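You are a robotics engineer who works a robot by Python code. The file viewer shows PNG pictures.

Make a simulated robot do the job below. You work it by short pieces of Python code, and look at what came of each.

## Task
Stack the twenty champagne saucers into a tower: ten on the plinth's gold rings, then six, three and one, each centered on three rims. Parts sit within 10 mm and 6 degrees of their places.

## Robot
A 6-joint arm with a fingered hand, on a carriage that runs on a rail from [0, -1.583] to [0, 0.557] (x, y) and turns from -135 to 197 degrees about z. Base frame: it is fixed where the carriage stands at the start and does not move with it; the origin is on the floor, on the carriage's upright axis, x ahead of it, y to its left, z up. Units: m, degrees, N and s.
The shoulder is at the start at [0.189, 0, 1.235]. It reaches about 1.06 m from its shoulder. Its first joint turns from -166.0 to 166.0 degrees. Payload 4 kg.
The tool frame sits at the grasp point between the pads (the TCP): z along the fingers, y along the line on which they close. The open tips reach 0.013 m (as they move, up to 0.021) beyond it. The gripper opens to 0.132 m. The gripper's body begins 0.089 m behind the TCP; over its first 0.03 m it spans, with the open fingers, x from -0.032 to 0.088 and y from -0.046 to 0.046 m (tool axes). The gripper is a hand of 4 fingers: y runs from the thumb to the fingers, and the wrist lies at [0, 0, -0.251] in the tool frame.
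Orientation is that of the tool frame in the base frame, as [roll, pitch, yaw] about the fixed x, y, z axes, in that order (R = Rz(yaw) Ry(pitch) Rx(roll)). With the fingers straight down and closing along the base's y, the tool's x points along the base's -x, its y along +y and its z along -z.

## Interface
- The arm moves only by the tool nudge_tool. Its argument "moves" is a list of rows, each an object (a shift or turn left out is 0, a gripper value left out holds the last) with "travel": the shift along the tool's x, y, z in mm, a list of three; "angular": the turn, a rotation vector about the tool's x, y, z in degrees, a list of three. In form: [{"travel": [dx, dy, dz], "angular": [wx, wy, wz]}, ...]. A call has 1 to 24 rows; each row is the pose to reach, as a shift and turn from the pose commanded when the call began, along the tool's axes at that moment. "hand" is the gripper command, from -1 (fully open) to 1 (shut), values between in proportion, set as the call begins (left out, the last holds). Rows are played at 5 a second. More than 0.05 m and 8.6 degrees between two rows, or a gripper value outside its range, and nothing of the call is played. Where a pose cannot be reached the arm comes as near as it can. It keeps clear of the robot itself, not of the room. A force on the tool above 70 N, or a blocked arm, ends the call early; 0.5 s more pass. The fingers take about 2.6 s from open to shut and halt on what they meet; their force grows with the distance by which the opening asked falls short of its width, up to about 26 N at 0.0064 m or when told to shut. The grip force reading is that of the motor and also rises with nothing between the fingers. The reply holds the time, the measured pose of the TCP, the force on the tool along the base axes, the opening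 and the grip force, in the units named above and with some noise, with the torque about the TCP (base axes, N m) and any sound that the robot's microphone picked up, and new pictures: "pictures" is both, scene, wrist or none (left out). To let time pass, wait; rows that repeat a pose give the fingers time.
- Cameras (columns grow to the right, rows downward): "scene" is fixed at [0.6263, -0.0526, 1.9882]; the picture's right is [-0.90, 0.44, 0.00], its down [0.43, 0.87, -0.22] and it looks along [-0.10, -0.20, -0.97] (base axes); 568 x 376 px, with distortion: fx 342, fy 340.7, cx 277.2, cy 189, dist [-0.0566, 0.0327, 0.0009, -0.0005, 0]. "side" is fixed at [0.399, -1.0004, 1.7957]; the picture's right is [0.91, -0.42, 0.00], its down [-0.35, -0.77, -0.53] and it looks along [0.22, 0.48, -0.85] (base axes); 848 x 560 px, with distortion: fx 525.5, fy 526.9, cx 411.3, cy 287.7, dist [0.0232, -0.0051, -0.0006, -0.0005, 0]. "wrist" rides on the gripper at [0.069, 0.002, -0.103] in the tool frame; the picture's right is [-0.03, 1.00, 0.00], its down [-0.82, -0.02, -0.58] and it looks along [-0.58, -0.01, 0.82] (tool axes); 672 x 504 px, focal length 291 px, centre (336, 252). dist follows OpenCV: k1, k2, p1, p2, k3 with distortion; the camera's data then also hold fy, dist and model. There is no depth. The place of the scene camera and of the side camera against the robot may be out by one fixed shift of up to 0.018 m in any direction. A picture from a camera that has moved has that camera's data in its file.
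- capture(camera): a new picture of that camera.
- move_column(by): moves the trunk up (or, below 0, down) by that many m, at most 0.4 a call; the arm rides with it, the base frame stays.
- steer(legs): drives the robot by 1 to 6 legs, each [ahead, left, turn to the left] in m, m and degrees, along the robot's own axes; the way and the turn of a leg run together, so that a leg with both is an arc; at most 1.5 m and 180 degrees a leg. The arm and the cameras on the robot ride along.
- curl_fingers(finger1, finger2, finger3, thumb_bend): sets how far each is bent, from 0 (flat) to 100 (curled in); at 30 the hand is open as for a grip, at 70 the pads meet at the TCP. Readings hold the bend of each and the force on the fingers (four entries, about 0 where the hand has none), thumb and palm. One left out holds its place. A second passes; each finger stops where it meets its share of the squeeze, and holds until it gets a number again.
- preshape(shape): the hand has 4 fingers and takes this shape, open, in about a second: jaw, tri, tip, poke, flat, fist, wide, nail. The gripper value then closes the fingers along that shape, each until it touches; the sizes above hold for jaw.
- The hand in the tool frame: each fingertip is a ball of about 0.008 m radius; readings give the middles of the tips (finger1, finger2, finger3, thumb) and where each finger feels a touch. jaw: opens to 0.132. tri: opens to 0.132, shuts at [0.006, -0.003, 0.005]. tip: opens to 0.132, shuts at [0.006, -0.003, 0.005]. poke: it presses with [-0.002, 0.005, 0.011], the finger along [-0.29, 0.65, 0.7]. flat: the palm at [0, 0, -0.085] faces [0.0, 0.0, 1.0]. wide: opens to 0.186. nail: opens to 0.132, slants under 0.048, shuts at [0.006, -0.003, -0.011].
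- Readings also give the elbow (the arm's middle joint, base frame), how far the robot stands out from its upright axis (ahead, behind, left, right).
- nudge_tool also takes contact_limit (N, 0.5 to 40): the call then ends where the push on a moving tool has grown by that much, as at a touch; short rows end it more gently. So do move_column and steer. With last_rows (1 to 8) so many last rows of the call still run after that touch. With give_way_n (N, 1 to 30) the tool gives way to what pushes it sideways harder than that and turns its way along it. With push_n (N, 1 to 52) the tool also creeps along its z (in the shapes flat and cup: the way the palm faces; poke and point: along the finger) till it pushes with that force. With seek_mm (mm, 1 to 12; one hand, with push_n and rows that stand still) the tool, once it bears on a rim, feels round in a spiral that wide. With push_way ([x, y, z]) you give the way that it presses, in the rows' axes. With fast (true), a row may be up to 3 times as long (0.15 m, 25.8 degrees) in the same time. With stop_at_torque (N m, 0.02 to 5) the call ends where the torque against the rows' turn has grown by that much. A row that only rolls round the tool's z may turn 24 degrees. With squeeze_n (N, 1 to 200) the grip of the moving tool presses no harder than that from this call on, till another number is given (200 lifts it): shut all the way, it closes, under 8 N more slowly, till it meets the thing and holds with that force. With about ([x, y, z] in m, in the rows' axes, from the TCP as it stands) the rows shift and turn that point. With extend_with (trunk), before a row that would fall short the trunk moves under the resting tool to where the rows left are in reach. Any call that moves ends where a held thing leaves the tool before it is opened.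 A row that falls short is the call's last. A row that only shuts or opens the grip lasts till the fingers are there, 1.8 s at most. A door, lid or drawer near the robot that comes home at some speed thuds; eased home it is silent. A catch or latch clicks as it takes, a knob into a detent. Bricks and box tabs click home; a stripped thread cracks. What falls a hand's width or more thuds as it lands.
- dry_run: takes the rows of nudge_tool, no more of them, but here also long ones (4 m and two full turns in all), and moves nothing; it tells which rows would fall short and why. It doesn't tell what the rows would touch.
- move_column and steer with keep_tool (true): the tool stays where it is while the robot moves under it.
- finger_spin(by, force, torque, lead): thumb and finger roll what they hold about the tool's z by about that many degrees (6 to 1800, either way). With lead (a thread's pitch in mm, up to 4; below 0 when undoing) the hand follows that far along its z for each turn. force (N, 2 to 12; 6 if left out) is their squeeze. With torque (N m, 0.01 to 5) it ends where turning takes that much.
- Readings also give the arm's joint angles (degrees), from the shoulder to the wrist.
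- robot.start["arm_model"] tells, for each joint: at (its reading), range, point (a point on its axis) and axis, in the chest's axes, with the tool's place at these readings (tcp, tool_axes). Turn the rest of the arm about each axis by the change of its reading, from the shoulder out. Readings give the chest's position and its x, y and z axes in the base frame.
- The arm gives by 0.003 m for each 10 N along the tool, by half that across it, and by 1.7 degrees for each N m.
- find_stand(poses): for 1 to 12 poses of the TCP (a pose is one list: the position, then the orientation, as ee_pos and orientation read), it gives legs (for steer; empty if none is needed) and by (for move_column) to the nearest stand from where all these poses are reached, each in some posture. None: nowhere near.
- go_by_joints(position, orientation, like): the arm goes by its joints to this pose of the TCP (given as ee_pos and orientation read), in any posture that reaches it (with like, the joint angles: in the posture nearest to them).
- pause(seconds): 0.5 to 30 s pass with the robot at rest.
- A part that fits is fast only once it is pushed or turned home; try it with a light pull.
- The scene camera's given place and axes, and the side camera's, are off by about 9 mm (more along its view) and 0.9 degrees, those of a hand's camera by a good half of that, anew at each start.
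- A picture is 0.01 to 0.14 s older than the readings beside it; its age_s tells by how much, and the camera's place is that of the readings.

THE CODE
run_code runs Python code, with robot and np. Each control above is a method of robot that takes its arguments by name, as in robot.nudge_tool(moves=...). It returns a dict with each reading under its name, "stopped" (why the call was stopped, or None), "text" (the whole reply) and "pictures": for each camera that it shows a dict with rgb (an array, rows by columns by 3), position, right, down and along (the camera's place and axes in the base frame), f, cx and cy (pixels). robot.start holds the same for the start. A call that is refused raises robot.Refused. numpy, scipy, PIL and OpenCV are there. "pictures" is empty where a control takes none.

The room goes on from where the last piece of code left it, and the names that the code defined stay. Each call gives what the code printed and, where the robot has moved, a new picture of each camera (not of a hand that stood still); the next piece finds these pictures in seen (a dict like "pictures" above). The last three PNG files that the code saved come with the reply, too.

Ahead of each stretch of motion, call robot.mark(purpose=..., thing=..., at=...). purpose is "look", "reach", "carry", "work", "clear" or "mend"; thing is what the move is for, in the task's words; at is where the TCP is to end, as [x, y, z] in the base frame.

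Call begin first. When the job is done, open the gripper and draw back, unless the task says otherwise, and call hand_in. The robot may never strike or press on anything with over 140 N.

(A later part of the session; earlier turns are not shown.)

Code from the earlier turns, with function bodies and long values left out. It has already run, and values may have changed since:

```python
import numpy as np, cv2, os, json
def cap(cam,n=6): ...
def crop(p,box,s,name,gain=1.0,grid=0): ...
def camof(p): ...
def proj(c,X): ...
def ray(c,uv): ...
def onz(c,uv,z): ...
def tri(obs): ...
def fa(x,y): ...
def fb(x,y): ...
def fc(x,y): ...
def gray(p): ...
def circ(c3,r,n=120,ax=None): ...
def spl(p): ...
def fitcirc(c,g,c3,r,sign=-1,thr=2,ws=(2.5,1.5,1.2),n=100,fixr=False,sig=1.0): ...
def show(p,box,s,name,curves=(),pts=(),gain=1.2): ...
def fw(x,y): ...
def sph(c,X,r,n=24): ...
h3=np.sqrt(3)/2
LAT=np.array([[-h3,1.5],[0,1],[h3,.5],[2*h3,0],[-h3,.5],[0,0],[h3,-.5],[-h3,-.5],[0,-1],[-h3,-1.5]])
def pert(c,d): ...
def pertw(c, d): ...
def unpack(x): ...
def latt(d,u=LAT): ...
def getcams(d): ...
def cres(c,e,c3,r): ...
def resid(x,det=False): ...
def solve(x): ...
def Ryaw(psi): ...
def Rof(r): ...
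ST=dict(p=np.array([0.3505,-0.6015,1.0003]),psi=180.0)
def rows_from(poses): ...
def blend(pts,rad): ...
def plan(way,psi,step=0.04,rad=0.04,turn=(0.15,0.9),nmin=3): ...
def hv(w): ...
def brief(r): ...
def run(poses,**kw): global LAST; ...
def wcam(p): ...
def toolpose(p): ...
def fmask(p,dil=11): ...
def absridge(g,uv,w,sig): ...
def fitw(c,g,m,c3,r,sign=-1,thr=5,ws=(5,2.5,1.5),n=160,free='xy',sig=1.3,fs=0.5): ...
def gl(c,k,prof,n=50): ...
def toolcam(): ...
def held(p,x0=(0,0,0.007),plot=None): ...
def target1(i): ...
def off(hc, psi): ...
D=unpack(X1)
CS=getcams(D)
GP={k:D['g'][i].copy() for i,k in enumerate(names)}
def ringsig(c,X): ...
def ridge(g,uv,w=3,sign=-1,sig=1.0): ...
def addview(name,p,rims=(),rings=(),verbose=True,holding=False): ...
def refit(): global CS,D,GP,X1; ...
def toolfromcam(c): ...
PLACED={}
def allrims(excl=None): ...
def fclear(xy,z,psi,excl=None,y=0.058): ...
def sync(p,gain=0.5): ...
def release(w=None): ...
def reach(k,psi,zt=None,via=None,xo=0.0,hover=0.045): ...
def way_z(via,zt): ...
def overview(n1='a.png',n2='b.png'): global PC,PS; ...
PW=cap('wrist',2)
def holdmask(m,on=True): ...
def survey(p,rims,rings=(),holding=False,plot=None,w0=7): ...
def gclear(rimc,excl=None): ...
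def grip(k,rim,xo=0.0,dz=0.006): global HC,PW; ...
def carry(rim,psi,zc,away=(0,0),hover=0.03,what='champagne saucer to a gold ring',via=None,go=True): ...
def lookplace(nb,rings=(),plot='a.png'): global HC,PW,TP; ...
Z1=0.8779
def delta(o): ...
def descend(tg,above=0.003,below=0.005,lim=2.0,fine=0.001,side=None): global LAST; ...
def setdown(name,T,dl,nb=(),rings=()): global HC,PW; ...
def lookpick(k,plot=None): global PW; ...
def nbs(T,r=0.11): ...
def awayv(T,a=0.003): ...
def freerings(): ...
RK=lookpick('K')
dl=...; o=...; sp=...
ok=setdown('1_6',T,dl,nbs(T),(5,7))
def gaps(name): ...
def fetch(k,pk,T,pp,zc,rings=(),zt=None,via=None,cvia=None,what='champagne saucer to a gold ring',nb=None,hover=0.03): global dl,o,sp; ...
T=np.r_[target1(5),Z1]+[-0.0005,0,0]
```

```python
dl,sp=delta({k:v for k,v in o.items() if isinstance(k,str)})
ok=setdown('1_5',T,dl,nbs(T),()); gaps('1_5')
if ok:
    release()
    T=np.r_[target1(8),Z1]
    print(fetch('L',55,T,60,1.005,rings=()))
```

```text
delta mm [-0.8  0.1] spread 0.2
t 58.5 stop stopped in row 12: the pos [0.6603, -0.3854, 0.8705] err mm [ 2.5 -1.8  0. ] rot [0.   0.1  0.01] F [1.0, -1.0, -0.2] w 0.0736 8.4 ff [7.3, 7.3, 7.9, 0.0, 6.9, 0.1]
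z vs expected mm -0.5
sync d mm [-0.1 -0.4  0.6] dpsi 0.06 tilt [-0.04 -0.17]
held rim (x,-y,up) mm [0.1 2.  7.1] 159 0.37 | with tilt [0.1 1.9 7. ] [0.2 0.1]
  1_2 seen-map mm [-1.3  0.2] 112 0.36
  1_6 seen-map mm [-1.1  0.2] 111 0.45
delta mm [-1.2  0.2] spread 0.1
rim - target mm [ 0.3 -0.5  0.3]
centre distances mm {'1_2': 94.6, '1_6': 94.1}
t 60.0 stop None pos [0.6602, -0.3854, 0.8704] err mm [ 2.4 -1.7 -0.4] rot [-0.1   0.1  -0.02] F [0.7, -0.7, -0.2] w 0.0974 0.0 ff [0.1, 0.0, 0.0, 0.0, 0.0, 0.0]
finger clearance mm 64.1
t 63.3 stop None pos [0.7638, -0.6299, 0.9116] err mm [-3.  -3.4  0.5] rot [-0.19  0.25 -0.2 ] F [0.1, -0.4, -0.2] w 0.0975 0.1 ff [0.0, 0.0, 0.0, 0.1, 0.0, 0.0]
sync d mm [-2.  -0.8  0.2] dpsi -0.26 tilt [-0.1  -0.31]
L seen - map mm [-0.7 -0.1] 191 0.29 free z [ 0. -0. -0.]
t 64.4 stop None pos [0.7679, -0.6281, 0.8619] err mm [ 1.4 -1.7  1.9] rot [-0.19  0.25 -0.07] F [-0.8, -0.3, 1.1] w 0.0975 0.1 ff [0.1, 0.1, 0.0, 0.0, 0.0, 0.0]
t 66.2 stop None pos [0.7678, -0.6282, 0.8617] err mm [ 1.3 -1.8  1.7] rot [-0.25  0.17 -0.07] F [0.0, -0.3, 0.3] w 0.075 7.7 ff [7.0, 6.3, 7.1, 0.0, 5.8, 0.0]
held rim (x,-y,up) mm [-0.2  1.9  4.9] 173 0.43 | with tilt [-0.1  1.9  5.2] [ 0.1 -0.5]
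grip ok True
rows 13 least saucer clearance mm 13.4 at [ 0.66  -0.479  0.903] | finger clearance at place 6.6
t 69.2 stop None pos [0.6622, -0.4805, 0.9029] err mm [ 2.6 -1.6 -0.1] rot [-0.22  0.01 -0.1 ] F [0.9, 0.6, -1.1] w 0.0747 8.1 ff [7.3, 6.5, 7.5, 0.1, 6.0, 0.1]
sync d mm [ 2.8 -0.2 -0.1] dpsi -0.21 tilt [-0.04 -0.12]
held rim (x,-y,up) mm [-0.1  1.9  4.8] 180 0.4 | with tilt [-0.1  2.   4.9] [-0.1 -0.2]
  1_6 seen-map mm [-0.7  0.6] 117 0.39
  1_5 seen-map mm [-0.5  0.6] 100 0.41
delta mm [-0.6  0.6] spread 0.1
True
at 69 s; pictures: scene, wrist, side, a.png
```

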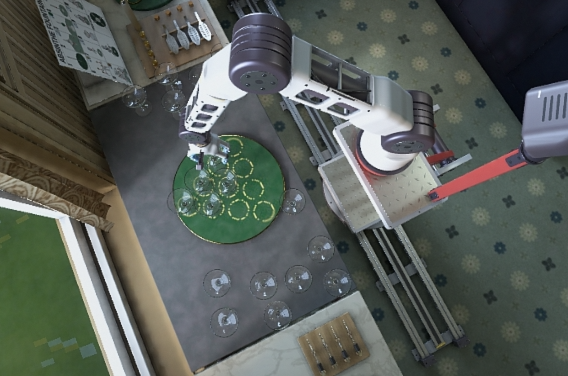

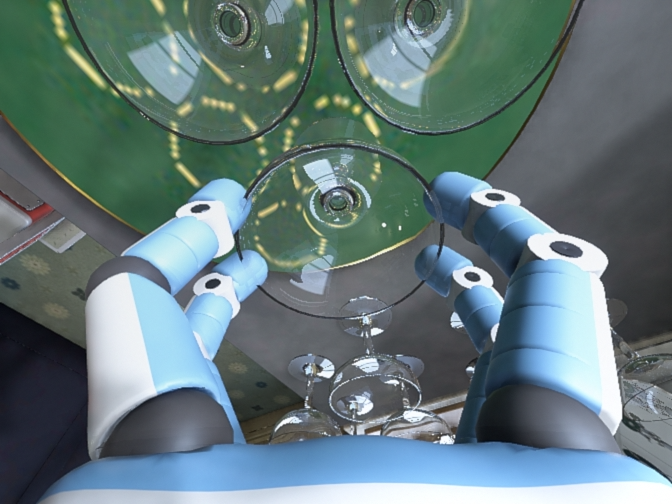

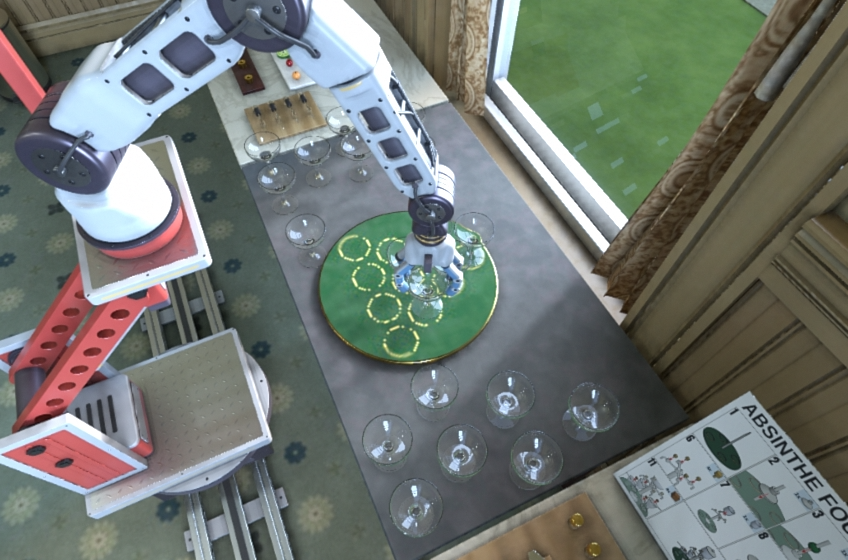

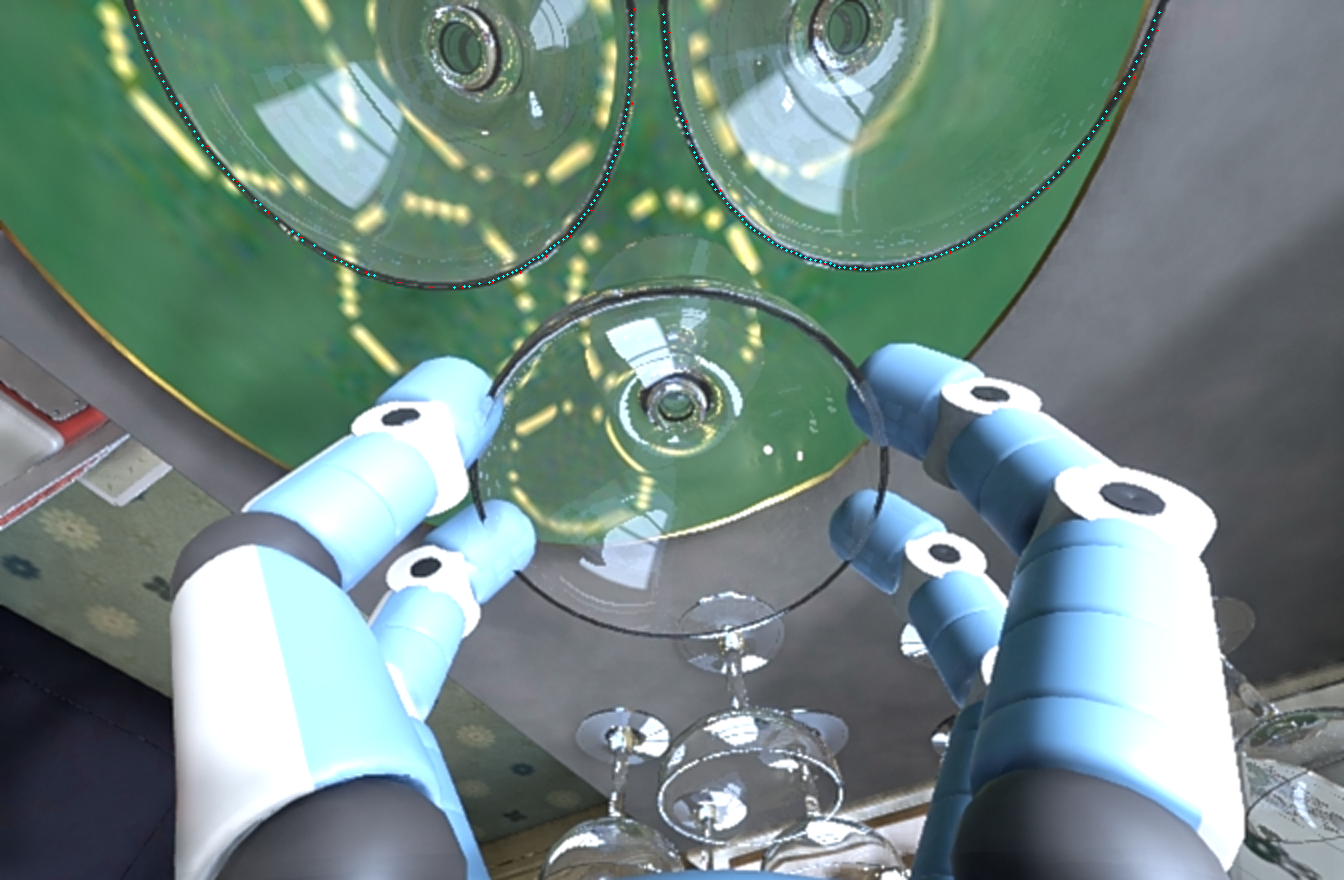

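```python
ok=setdown('1_8',T,dl,nbs(T),()); gaps('1_8')
if ok:
    release()
    T=np.r_[target1(7)+0.002*np.array([-.5,-h3]),Z1]
    print(fetch('N',50,T,0,1.005,rings=()))
```

```text
t 72.1 stop stopped in row 12: the pos [0.6595, -0.4779, 0.8733] err mm [-1.  -2.1  0. ] rot [-0.17  0.1   0.01] F [0.2, -0.1, 0.4] w 0.0748 8.1 ff [7.2, 6.5, 7.6, 0.0, 5.8, 0.0]
z vs expected mm 0.2
sync d mm [-0.7 -0.1 -1.3] dpsi -0.03 tilt [-0.08 -0.18]
held rim (x,-y,up) mm [-0.2  1.9  4.9] 176 0.38 | with tilt [-0.1  1.9  5. ] [-0. -0.]
  1_6 seen-map mm [-0.4  2. ] 83 0.49
  1_5 seen-map mm [0.3 1.4] 93 0.48
delta mm [-0.   1.7] spread 0.4
rim - target mm [-1.3 -1.3 -1. ]
centre distances mm {'1_6': 96.3, '1_5': 94.7}
t 73.7 stop None pos [0.6595, -0.4779, 0.8732] err mm [-0.7 -2.   0.4] rot [-0.22  0.01  0.02] F [0.2, -0.6, -0.6] w 0.0999 0.1 ff [0.1, 0.0, 0.1, 0.1, 0.1, 0.0]
finger clearance mm 25.8
t 76.0 stop None pos [0.5818, -0.6762, 0.9117] err mm [-0.4 -1.4  0.6] rot [0.06 0.08 0.2 ] F [0.4, 0.1, 0.5] w 0.1 0.0 ff [0.0, 0.1, 0.1, 0.0, 0.0, 0.0]
sync d mm [-0.7  0.3  0.9] dpsi 0.12 tilt [-0.07 -0.02]
N seen - map mm [-1.1  1.7] 183 0.38 free z [0.1 0.1 0.2]
t 77.1 stop None pos [0.5822, -0.6734, 0.8633] err mm [ 0.9 -0.2  3.4] rot [-0.01  0.14  0.04] F [0.2, -0.1, 0.6] w 0.1 0.0 ff [0.1, 0.0, 0.0, 0.0, 0.0, 0.0]
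t 79.2 stop None pos [0.5821, -0.6733, 0.8631] err mm [ 0.8 -0.1  3.2] rot [-0.08  0.06  0.14] F [-0.3, 0.2, -0.4] w 0.0747 8.4 ff [6.8, 6.6, 6.7, 0.0, 6.3, 0.0]
held rim (x,-y,up) mm [-0.9  1.2  4. ] 173 0.41 | with tilt [-0.9  1.1  4.1] [ 0.3 -0.2]
grip ok True
rows 15 least saucer clearance mm 12.4 at [ 0.575 -0.432  0.904] | finger clearance at place 6.2
t 82.6 stop None pos [0.5759, -0.4329, 0.9052] err mm [ 1.  -1.2  1.3] rot [-0.2  0.3  0.1] F [0.4, 0.0, -1.3] w 0.0745 8.1 ff [6.7, 6.4, 6.8, 0.0, 6.3, 0.0]
sync d mm [-1.  -1.7  0.3] dpsi 0.16 tilt [-0.29 -0.36]
held rim (x,-y,up) mm [-1.1  0.9  4. ] 153 0.44 | with tilt [-0.9  0.8  4.5] [ 0.2 -0.7]
  1_5 seen-map mm [-1.2  0.4] 111 0.33
  1_8 seen-map mm [-0.7  0.6] 117 0.41
delta mm [-0.9  0.5] spread 0.2
True
at 83 s; pictures: scene, wrist, side, a.png
```

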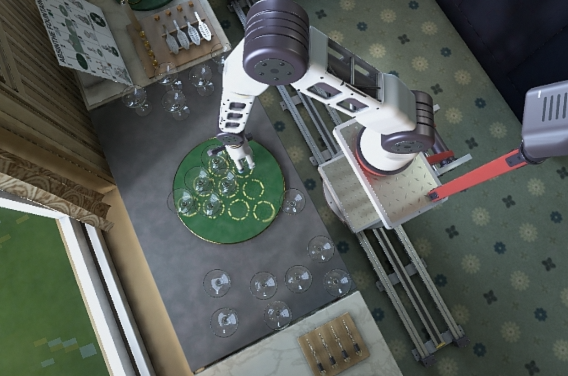

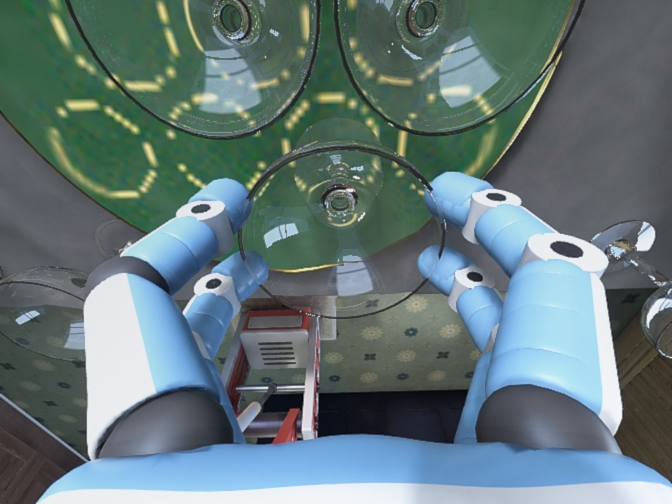

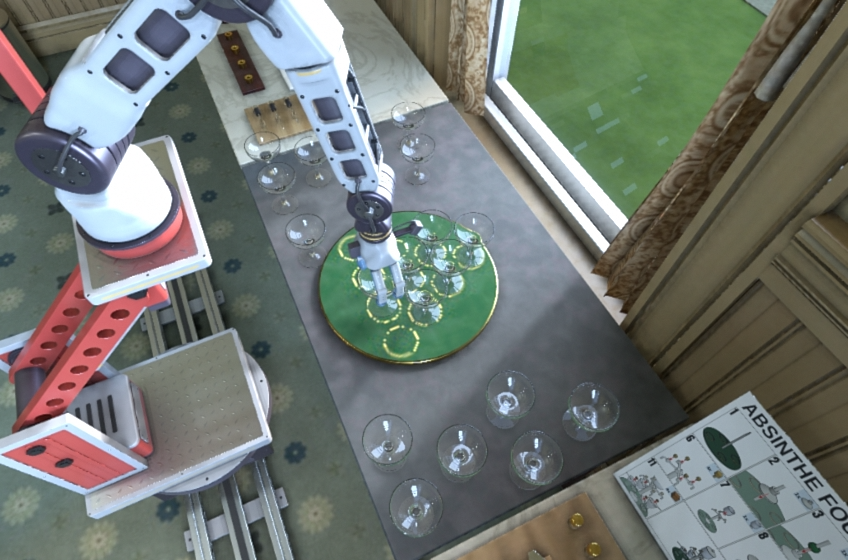

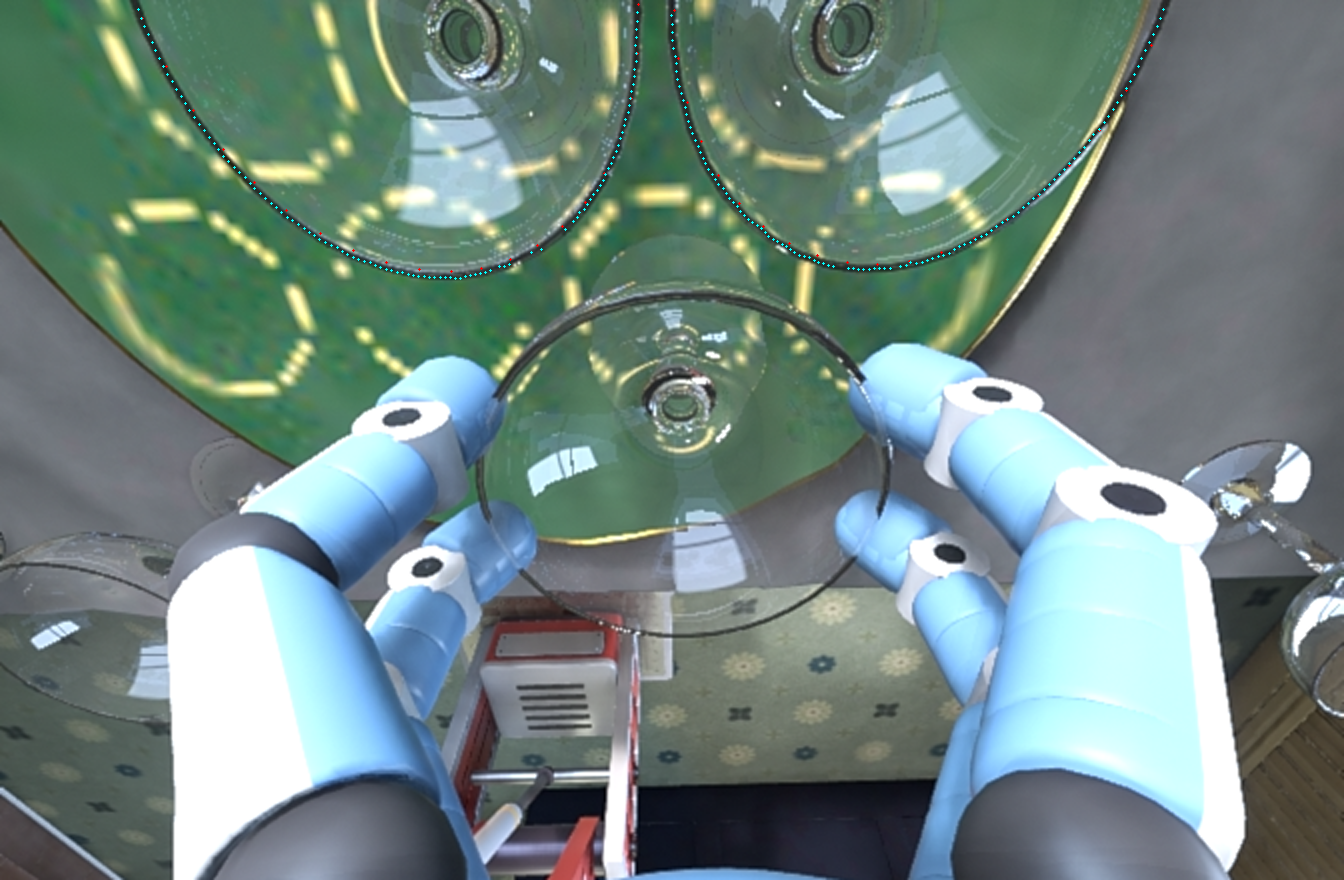

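```python
def bestyaw(k,a,b,need=0.016):
    lo,hi=min(a,b),max(a,b);best=None
    for ps in np.arange(-75,216,5):
        cl=fclear(GP[k],D['zr'],ps,k)
        cost=max(0,need-cl)*8000+max(0,lo-ps,ps-hi)+0.1*abs(ps-(a+b)/2)
        if best is None or cost<best[0]: best=(cost,ps,cl)
    print('pick yaw',k,best[1],round(best[2]*1000,1)); return float(best[1])
ok=setdown('1_7',T,dl,nbs(T),()); gaps('1_7')
def fit2(T,dmin=0.0935):
    T=T.copy()
    for it in range(30):
        for k in nbs(T):
            v=T[:2]-PLACED[k][:2];n=np.linalg.norm(v)
            if n<dmin: T[:2]+=v/n*(dmin-n)*0.5
    return T
if ok:
    release()
    T=fit2(np.r_[target1(9),Z1]); print('target - ring mm',((T[:2]-latt(D)[9])*1000).round(1))
    print(fetch('O',bestyaw('O',0,60),T,60,1.005,rings=()))
```

```text
t 85.1 stop stopped in row 10: the pos [0.5788, -0.4318, 0.8742] err mm [ 1.7 -0.9  0. ] rot [-0.2   0.2   0.02] F [0.0, -0.6, 0.0] w 0.0744 7.7 ff [7.2, 6.6, 7.1, 0.0, 6.3, 0.1]
z vs expected mm 0.3
sync d mm [ 0.   0.4 -0.6] dpsi 0.04 tilt [-0.26 -0.34]
held rim (x,-y,up) mm [-1.   0.8  4.3] 169 0.42 | with tilt [-0.9  0.8  4.6] [ 0.2 -0.5]
  1_5 seen-map mm [-1.   0.8] 103 0.31
  1_8 seen-map mm [-0.7  1.2] 101 0.58
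delta mm [-0.8  1. ] spread 0.2
rim - target mm [-0.  -0.2  0. ]
centre distances mm {'1_5': 95.3, '1_8': 93.4}
t 86.7 stop None pos [0.5788, -0.4318, 0.8742] err mm [ 1.7 -1.1  0.2] rot [-0.3  0.2  0. ] F [0.4, 0.7, 0.3] w 0.0975 0.1 ff [0.0, 0.0, 0.0, 0.1, 0.0, 0.0]
target - ring mm [-2.5 -4.5]
pick yaw O 40 17.8
finger clearance mm 17.8
t 89.7 stop None pos [0.704, -0.7484, 0.9131] err mm [ 0.  -1.5  2. ] rot [-0.29 -0.12 -0.3 ] F [0.4, -0.1, -0.6] w 0.0976 0.0 ff [0.1, 0.0, 0.0, 0.0, 0.0, 0.0]
sync d mm [ 1.1 -0.1  1.7] dpsi -0.31 tilt [ 0.07 -0.32]
O seen - map mm [0.8 1.7] 170 0.41 free z [-0.2 -0.1 -0.5]
t 91.0 stop None pos [0.704, -0.7467, 0.8584] err mm [-0.4 -1.5 -1.3] rot [-0.15 -0.13  0.26] F [-0.7, 0.5, -0.2] w 0.0976 0.0 ff [0.1, 0.0, 0.0, 0.0, 0.0, 0.0]
t 93.2 stop None pos [0.7043, -0.7463, 0.8583] err mm [-0.1 -1.1 -1.4] rot [-0.15 -0.13  0.26] F [-0.2, -1.1, -1.1] w 0.073 8.0 ff [6.0, 6.1, 6.0, 0.0, 5.8, 0.0]
held rim (x,-y,up) mm [-0.6 -1.   6.7] 132 0.41 | with tilt [-0.7 -1.1  6.6] [0.4 0. ]
grip ok True
rows 15 least saucer clearance mm 12.7 at [ 0.575 -0.526  0.901] | finger clearance at place 6.1
t 96.7 stop None pos [0.5723, -0.5256, 0.9019] err mm [-3.   0.1  0.7] rot [-0.17  0.1  -0.  ] F [-0.3, -0.2, -0.8] w 0.0722 8.2 ff [6.6, 6.8, 6.5, 0.1, 6.4, 0.0]
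sync d mm [-3.2  0.  -0.4] dpsi 0.07 tilt [-0.03 -0.18]
held rim (x,-y,up) mm [-0.6 -0.9  6.7] 188 0.41 | with tilt [-0.6 -0.9  6.7] [0.2 0. ]
  1_8 seen-map mm [-1.4  1.5] 92 0.48
  1_7 seen-map mm [0.  0.6] 93 0.39
delta mm [-0.7  1. ] spread 0.7
True
at 97 s; pictures: scene, wrist, side, a.png
```

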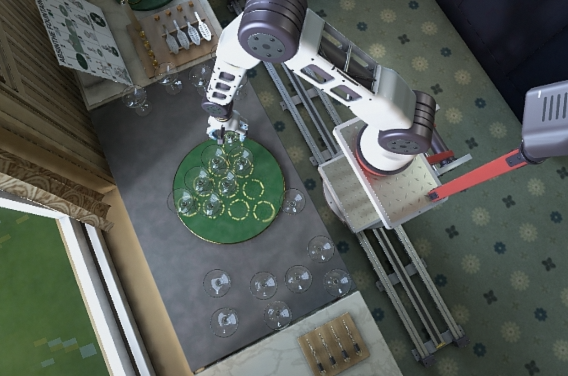

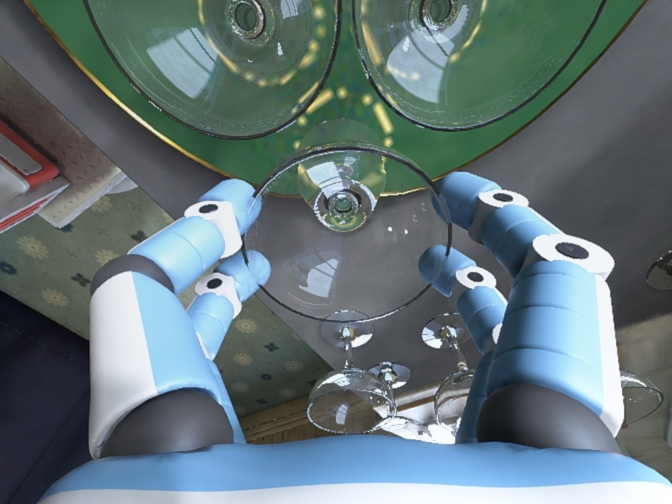

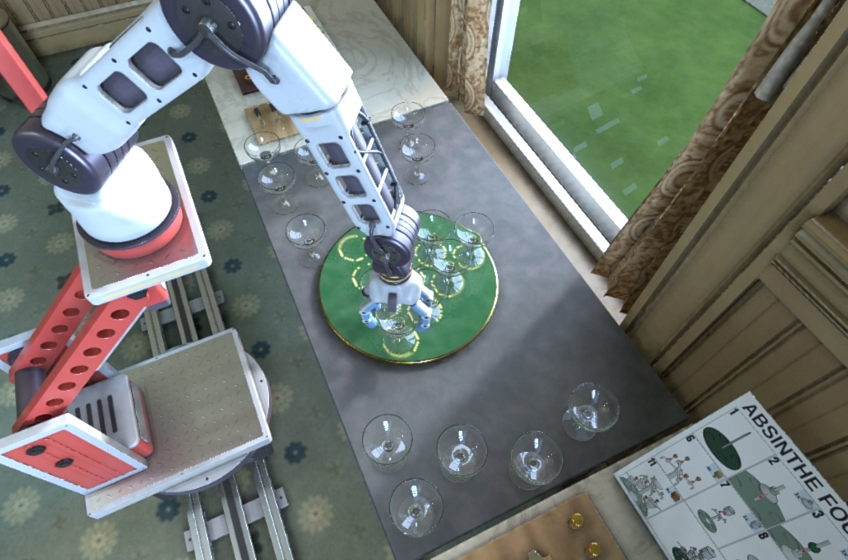

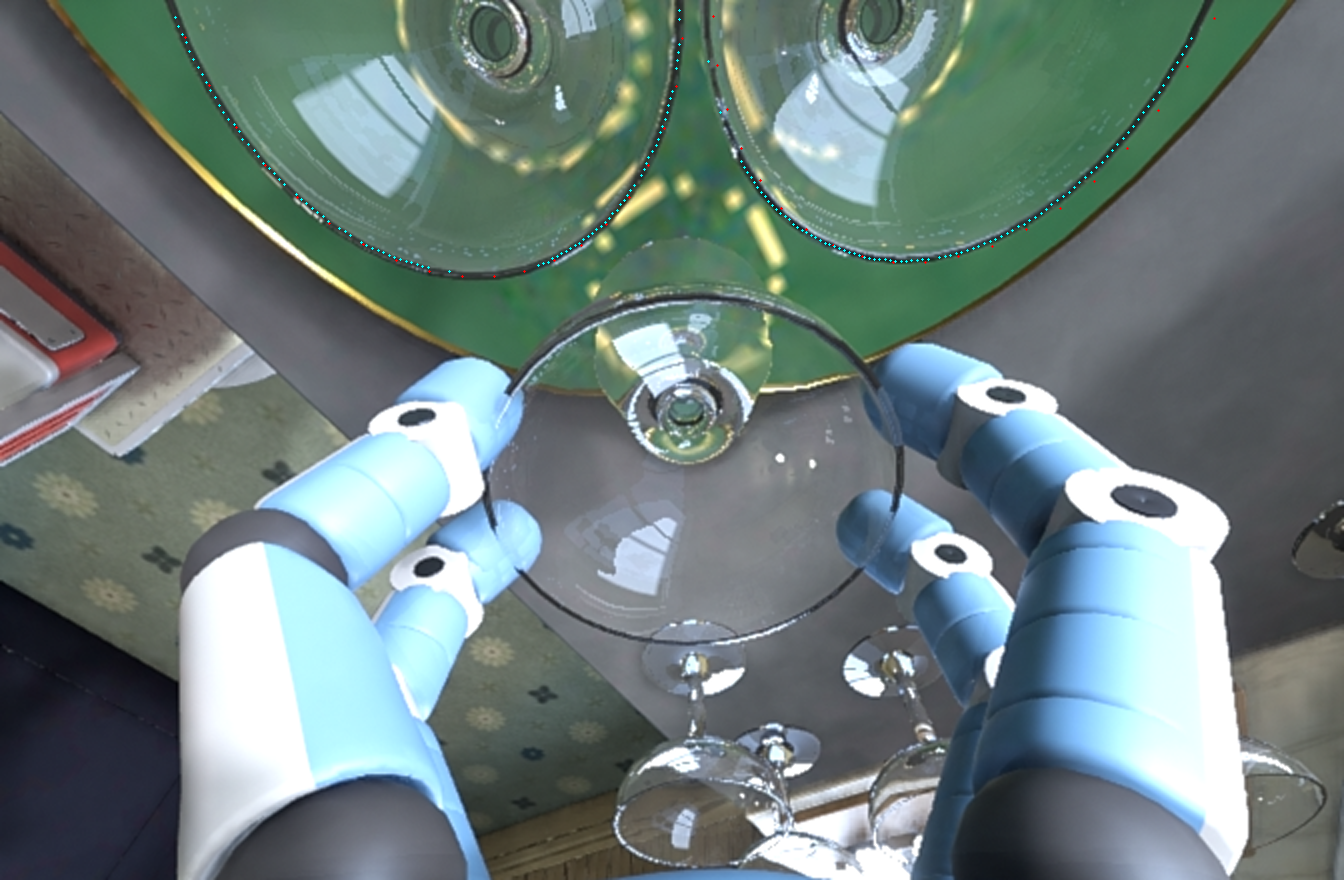

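```python
def fixedcheck(keys,nominal,plot=True,cams=('side','scene'),n=8):
    res={}
    for cam in cams:
        p=cap(cam,n);g=spl(p);c=CS[cam];pts=[];cur=[]
        m=np.zeros(g.shape,bool)
        for k in keys:
            f=fitw(c,g,m,PLACED[k],D['rr'],ws=(2,1.3,1.0),n=120,sig=1.0,thr=3,fs=0.3)
            cur.append(proj(c,circ(PLACED[k],D['rr'],12)))
            if f: 
                pts.append(f['e']); res[(cam,k)]=f
                print(cam,k,'seen-nominal',((f['c'][:2]-nominal(k))*1000).round(1),'map-nominal',((PLACED[k][:2]-nominal(k))*1000).round(1),f['n'],round(f['rms'],2))
        if plot:
            box=(310,110,520,370) if cam=='side' else (160,120,300,260)
            show(p,box,4 if cam=='side' else 7,f'{cam}_c.png',pts=pts,curves=cur,gain=1.2)
    return res
NOM={f'1_{i}':LAT[i] for i in range(10)}
def nominal(k): return latt(D,NOM[k])[0]
_=fixedcheck(list(PLACED),nominal)
```

```text
side 1_3 seen-nominal [ 2.3 -0.2] map-nominal [ 3.8 -0.5] 107 0.29
side 1_2 seen-nominal [0.7 0.6] map-nominal [ 2.6 -0. ] 82 0.32
side 1_6 seen-nominal [-0.8  1. ] map-nominal [ 2.2 -0.6] 83 0.37
side 1_5 seen-nominal [-1.5 -0.1] map-nominal [-0.2 -0.5] 46 0.39
side 1_8 seen-nominal [-2.1 -3.1] map-nominal [-1.3 -3.3] 57 0.4
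side 1_7 seen-nominal [-4.8 -3.4] map-nominal [-2.8 -2.9] 43 0.38
scene 1_3 seen-nominal [ 3.2 -0.3] map-nominal [ 3.8 -0.5] 105 0.29
scene 1_2 seen-nominal [1.  0.2] map-nominal [ 2.6 -0. ] 101 0.41
scene 1_6 seen-nominal [ 0.7 -0.3] map-nominal [ 2.2 -0.6] 93 0.33
scene 1_5 seen-nominal [-0.1  0.7] map-nominal [-0.2 -0.5] 88 0.3
scene 1_8 seen-nominal [-1.7 -2.2] map-nominal [-1.3 -3.3] 111 0.29
scene 1_7 seen-nominal [-2.6 -2.5] map-nominal [-2.8 -2.9] 97 0.32
at 97 s; pictures: side_c.png, scene_c.png
```

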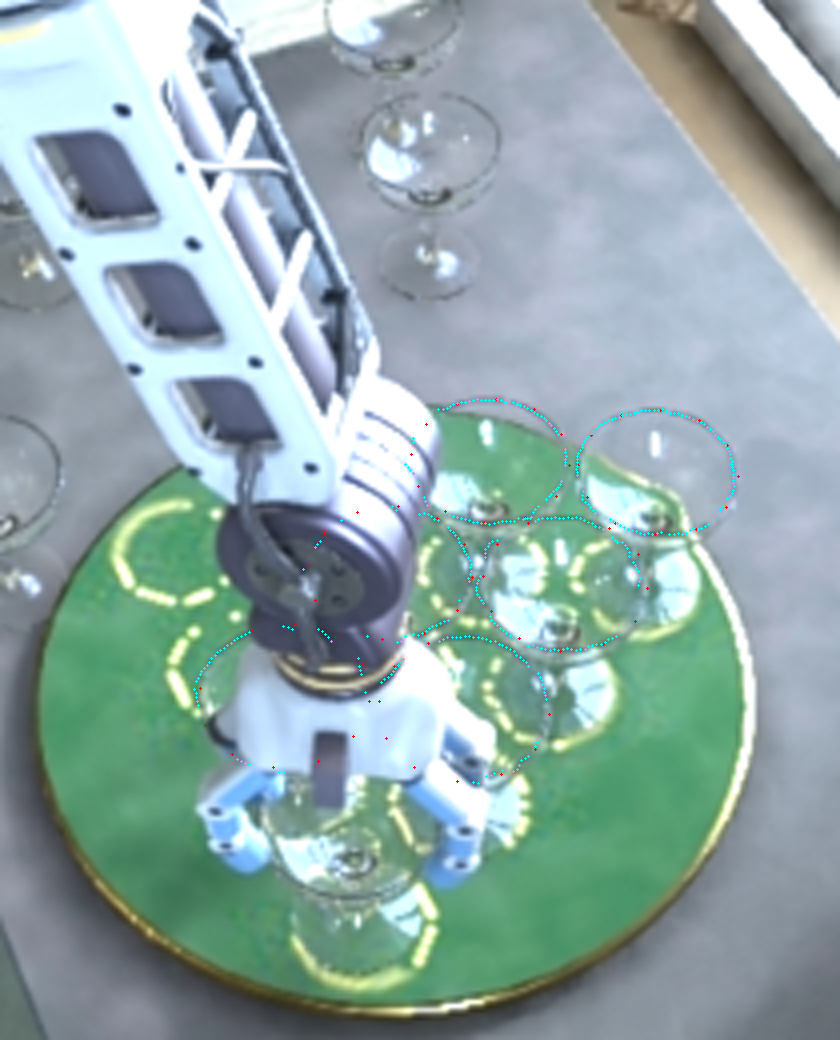

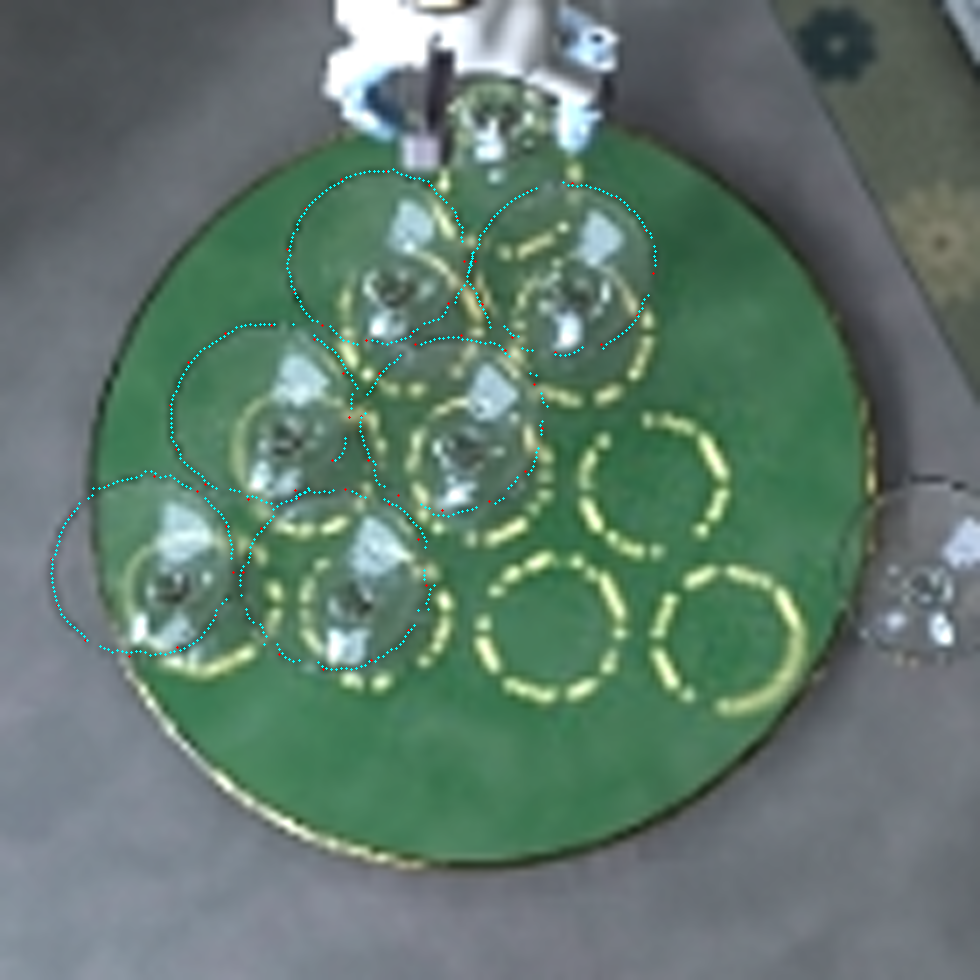

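```python
T[:2]+=[0.0004,0.0003]
ok=setdown('1_9',T,dl,nbs(T),()); gaps('1_9')
if ok:
    release()
    T=fit2(np.r_[target1(1)+0.002*np.array([.5,h3]),Z1]); print('target - ring mm',((T[:2]-latt(D)[1])*1000).round(1))
    print(fetch('F',bestyaw('F',60,-60),T,-60,1.005,rings=()))
```

```text
t 99.2 stop stopped in row 10: the pos [0.5792, -0.5235, 0.8714] err mm [ 2.5 -1.7  0. ] rot [-0.22  0.01 -0.03] F [-0.6, -0.8, 0.8] w 0.0719 8.8 ff [6.7, 7.2, 6.9, 0.0, 6.3, 0.0]
z vs expected mm 0.2
sync d mm [ 0.5 -0.7 -1.4] dpsi 0.01 tilt [ 0.01 -0.26]
held rim (x,-y,up) mm [-0.7 -0.8  6.9] 192 0.4 | with tilt [-0.7 -0.8  7. ] [ 0.1 -0.1]
  1_8 seen-map mm [-0.9  1.3] 65 0.48
  1_7 seen-map mm [-0.3 -0. ] 66 0.43
delta mm [-0.6  0.6] spread 0.6
rim - target mm [ 0.3 -0.3 -1. ]
centre distances mm {'1_8': 92.9, '1_7': 93.5}
t 100.8 stop None pos [0.5793, -0.5233, 0.8713] err mm [ 2.4 -1.2  0.5] rot [-0.22  0.01 -0.04] F [-0.2, -0.4, -0.1] w 0.0999 0.1 ff [0.0, 0.0, 0.0, 0.0, 0.0, 0.1]
target - ring mm [1.  3.7]
pick yaw F 30 18.7
finger clearance mm 18.7
t 104.5 stop None pos [0.8222, -0.0835, 0.9111] err mm [ 1.8 -1.3  0. ] rot [-0.05  0.09  0.4 ] F [0.4, 0.8, -0.5] w 0.1 0.0 ff [0.0, 0.0, 0.0, 0.1, 0.1, 0.1]
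sync d mm [ 0.1 -0.2 -1.6] dpsi 0.36 tilt [-0.12 -0.07]
F seen - map mm [2.3 0.1] 95 0.47 free z [-0.2 -0.2 -1.8]
CHECK
False
at 104 s; pictures: scene, wrist, side
```

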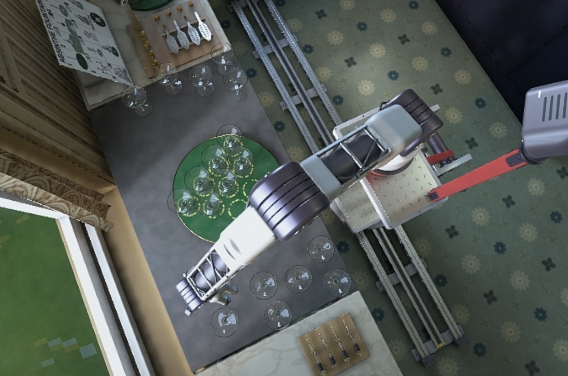

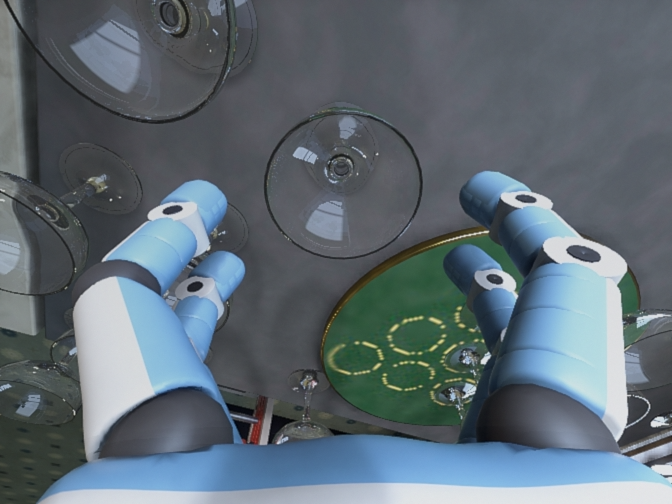

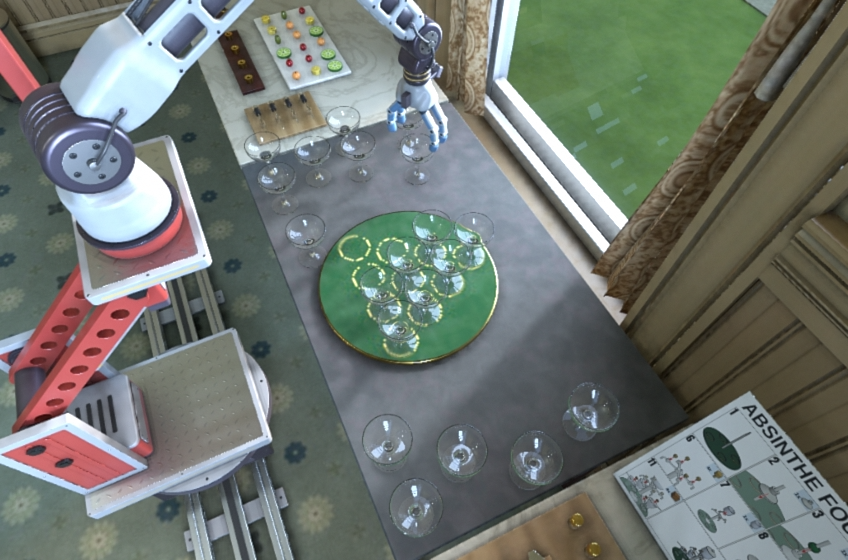

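```python
c=wcam(PW);g=spl(PW);m=fmask(PW,5)
im=PW['rgb'].copy(); im[m]*=0.5
f=fitw(c,g,m,[*GP['F'],D['zr']],D['rr'],ws=(9,4,2),n=200,sig=1.4)
m2=m.copy(); m2[80:280,250:440]=False
f2=fitw(c,g,m2,[*GP['F'],D['zr']],D['rr'],ws=(9,4,2),n=200,sig=1.4,free='xyz'); print(f2['c']-[*GP['F'],D['zr']],f2['n'],f2['rms'])
show(im,(130,40,550,360),3,'a.png',pts=[f['e']],gain=1.5)
```

```text
[ 2.06988266e-03 -4.35590488e-05 -1.79669074e-03] 189 0.2850858323796955
at 104 s; pictures: a.png
```

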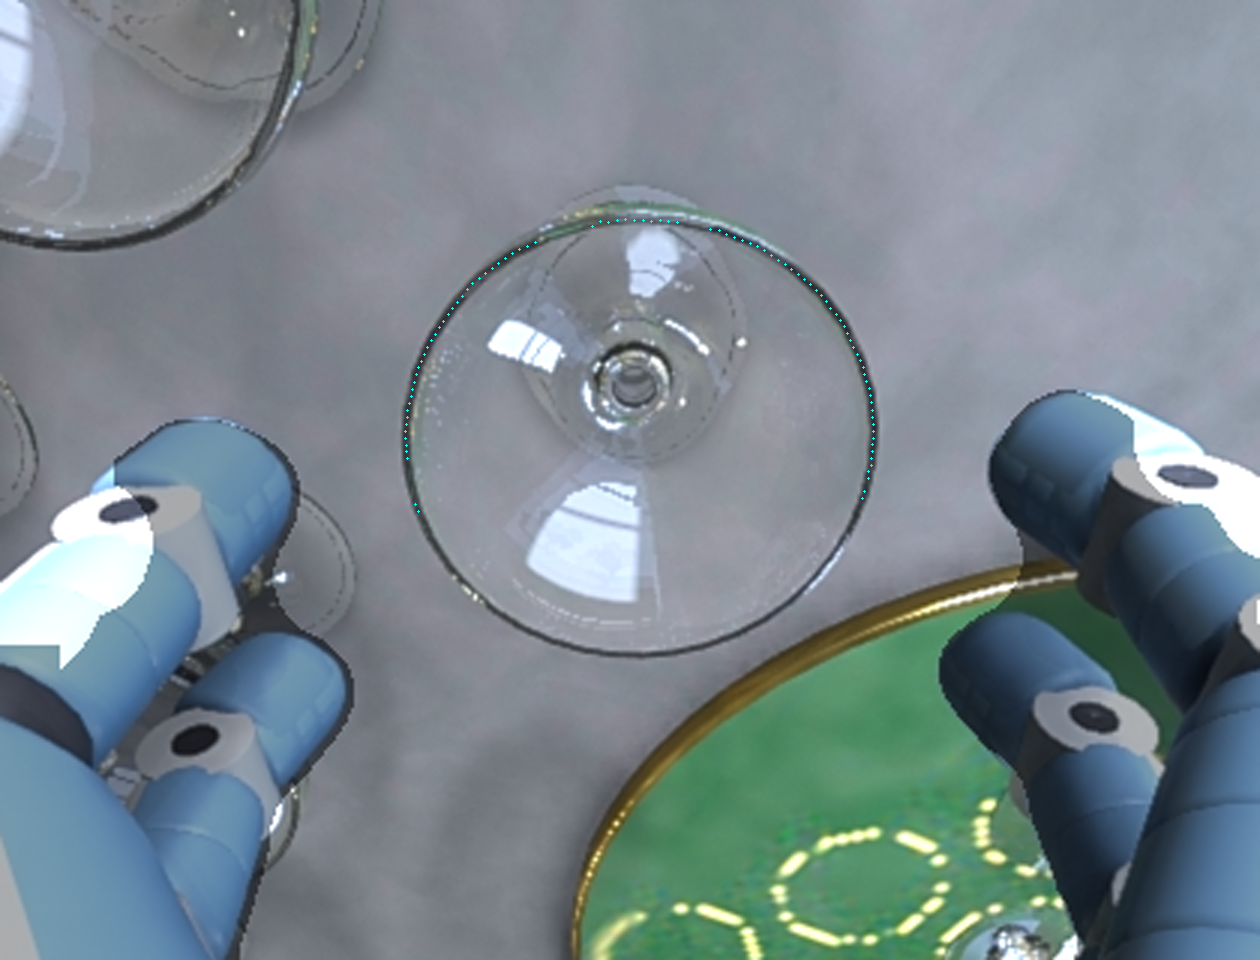

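```python
def lookpick(k,plot=None,dosync=True):
    global PW
    PW=cap('wrist',3); tp,tR=sync(PW,0.5 if dosync else 0)
    c=wcam(PW);g=spl(PW);m=fmask(PW,5); m[80:280,250:440]=False
    f=fitw(c,g,m,[*GP[k],D['zr']],D['rr'],ws=(9,5,3,2),n=200,sig=1.4,free='xyz')
    if f is None: print('NOT FOUND'); return None
    d=f['c']-[*GP[k],D['zr']]
    print(k,'seen - map mm',(d*1000).round(1),f['n'],round(f['rms'],2))
    if plot: show(PW,(130,40,550,360),2,plot,pts=[f['e']])
    if f['n']<105 or np.linalg.norm(d[:2])>0.007 or abs(d[2])>0.004: print('CHECK'); return None
    return f['c']-0.7*(tp-ST['p'])
def fetch2(k,T,pp,zc,rings=(),cvia=None,what='champagne saucer to a gold ring',nb=None,hover=0.03,dosync=False):
    global o,dl,sp
    R=lookpick(k,dosync=dosync)
    if R is None or not grip(k,R): return False
    carry(T,pp,zc,away=awayv(T),via=cvia,what=what,hover=hover)
    o=lookplace(nb if nb is not None else nbs(T),rings); dl,sp=delta(o)
    return sp<0.002 and np.linalg.norm(dl)<0.005
print(fetch2('F',T,-60,1.005))
```

```text
sync d mm [ 0.1 -0.1 -0.8] dpsi 0.18 tilt [-0.12 -0.07]
F seen - map mm [ 2.1 -0.  -1.8] 189 0.28
t 105.7 stop None pos [0.8224, -0.0823, 0.8599] err mm [-0.1 -0.1  1. ] rot [-0.05  0.09  0.22] F [-0.2, -0.2, -0.6] w 0.1 0.1 ff [0.1, 0.1, 0.0, 0.0, 0.0, 0.1]
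t 107.8 stop None pos [0.8223, -0.0824, 0.8598] err mm [-0.2 -0.2  0.9] rot [0.04 0.14 0.22] F [0.0, 0.2, -0.1] w 0.0729 8.1 ff [5.6, 5.2, 5.9, 0.1, 4.8, 0.0]
held rim (x,-y,up) mm [-0.3 -1.6  6.9] 178 0.33 | with tilt [-0.3 -1.6  6.9] [ 0.1 -0.1]
grip ok True
rows 19 least saucer clearance mm 14.0 at [ 0.66  -0.283  0.901] | finger clearance at place 8.6
t 112.1 stop None pos [0.66, -0.2851, 0.9035] err mm [-0.2 -2.2  2.5] rot [-0.19  0.12 -0.1 ] F [0.0, 0.7, -1.6] w 0.0723 7.8 ff [6.8, 6.9, 7.4, 0.1, 6.5, 0.0]
sync d mm [-1.6 -1.8  1.9] dpsi 0.02 tilt [-0.03 -0.17]
held rim (x,-y,up) mm [-0.4 -1.6  7.1] 172 0.3 | with tilt [-0.4 -1.6  7.1] [ 0.  -0.1]
  1_2 seen-map mm [-0.3 -1.1] 95 0.41
  1_5 seen-map mm [ 0.2 -1.2] 83 0.49
delta mm [-0.1 -1.2] spread 0.3
True
at 112 s; pictures: scene, wrist, side, a.png
```

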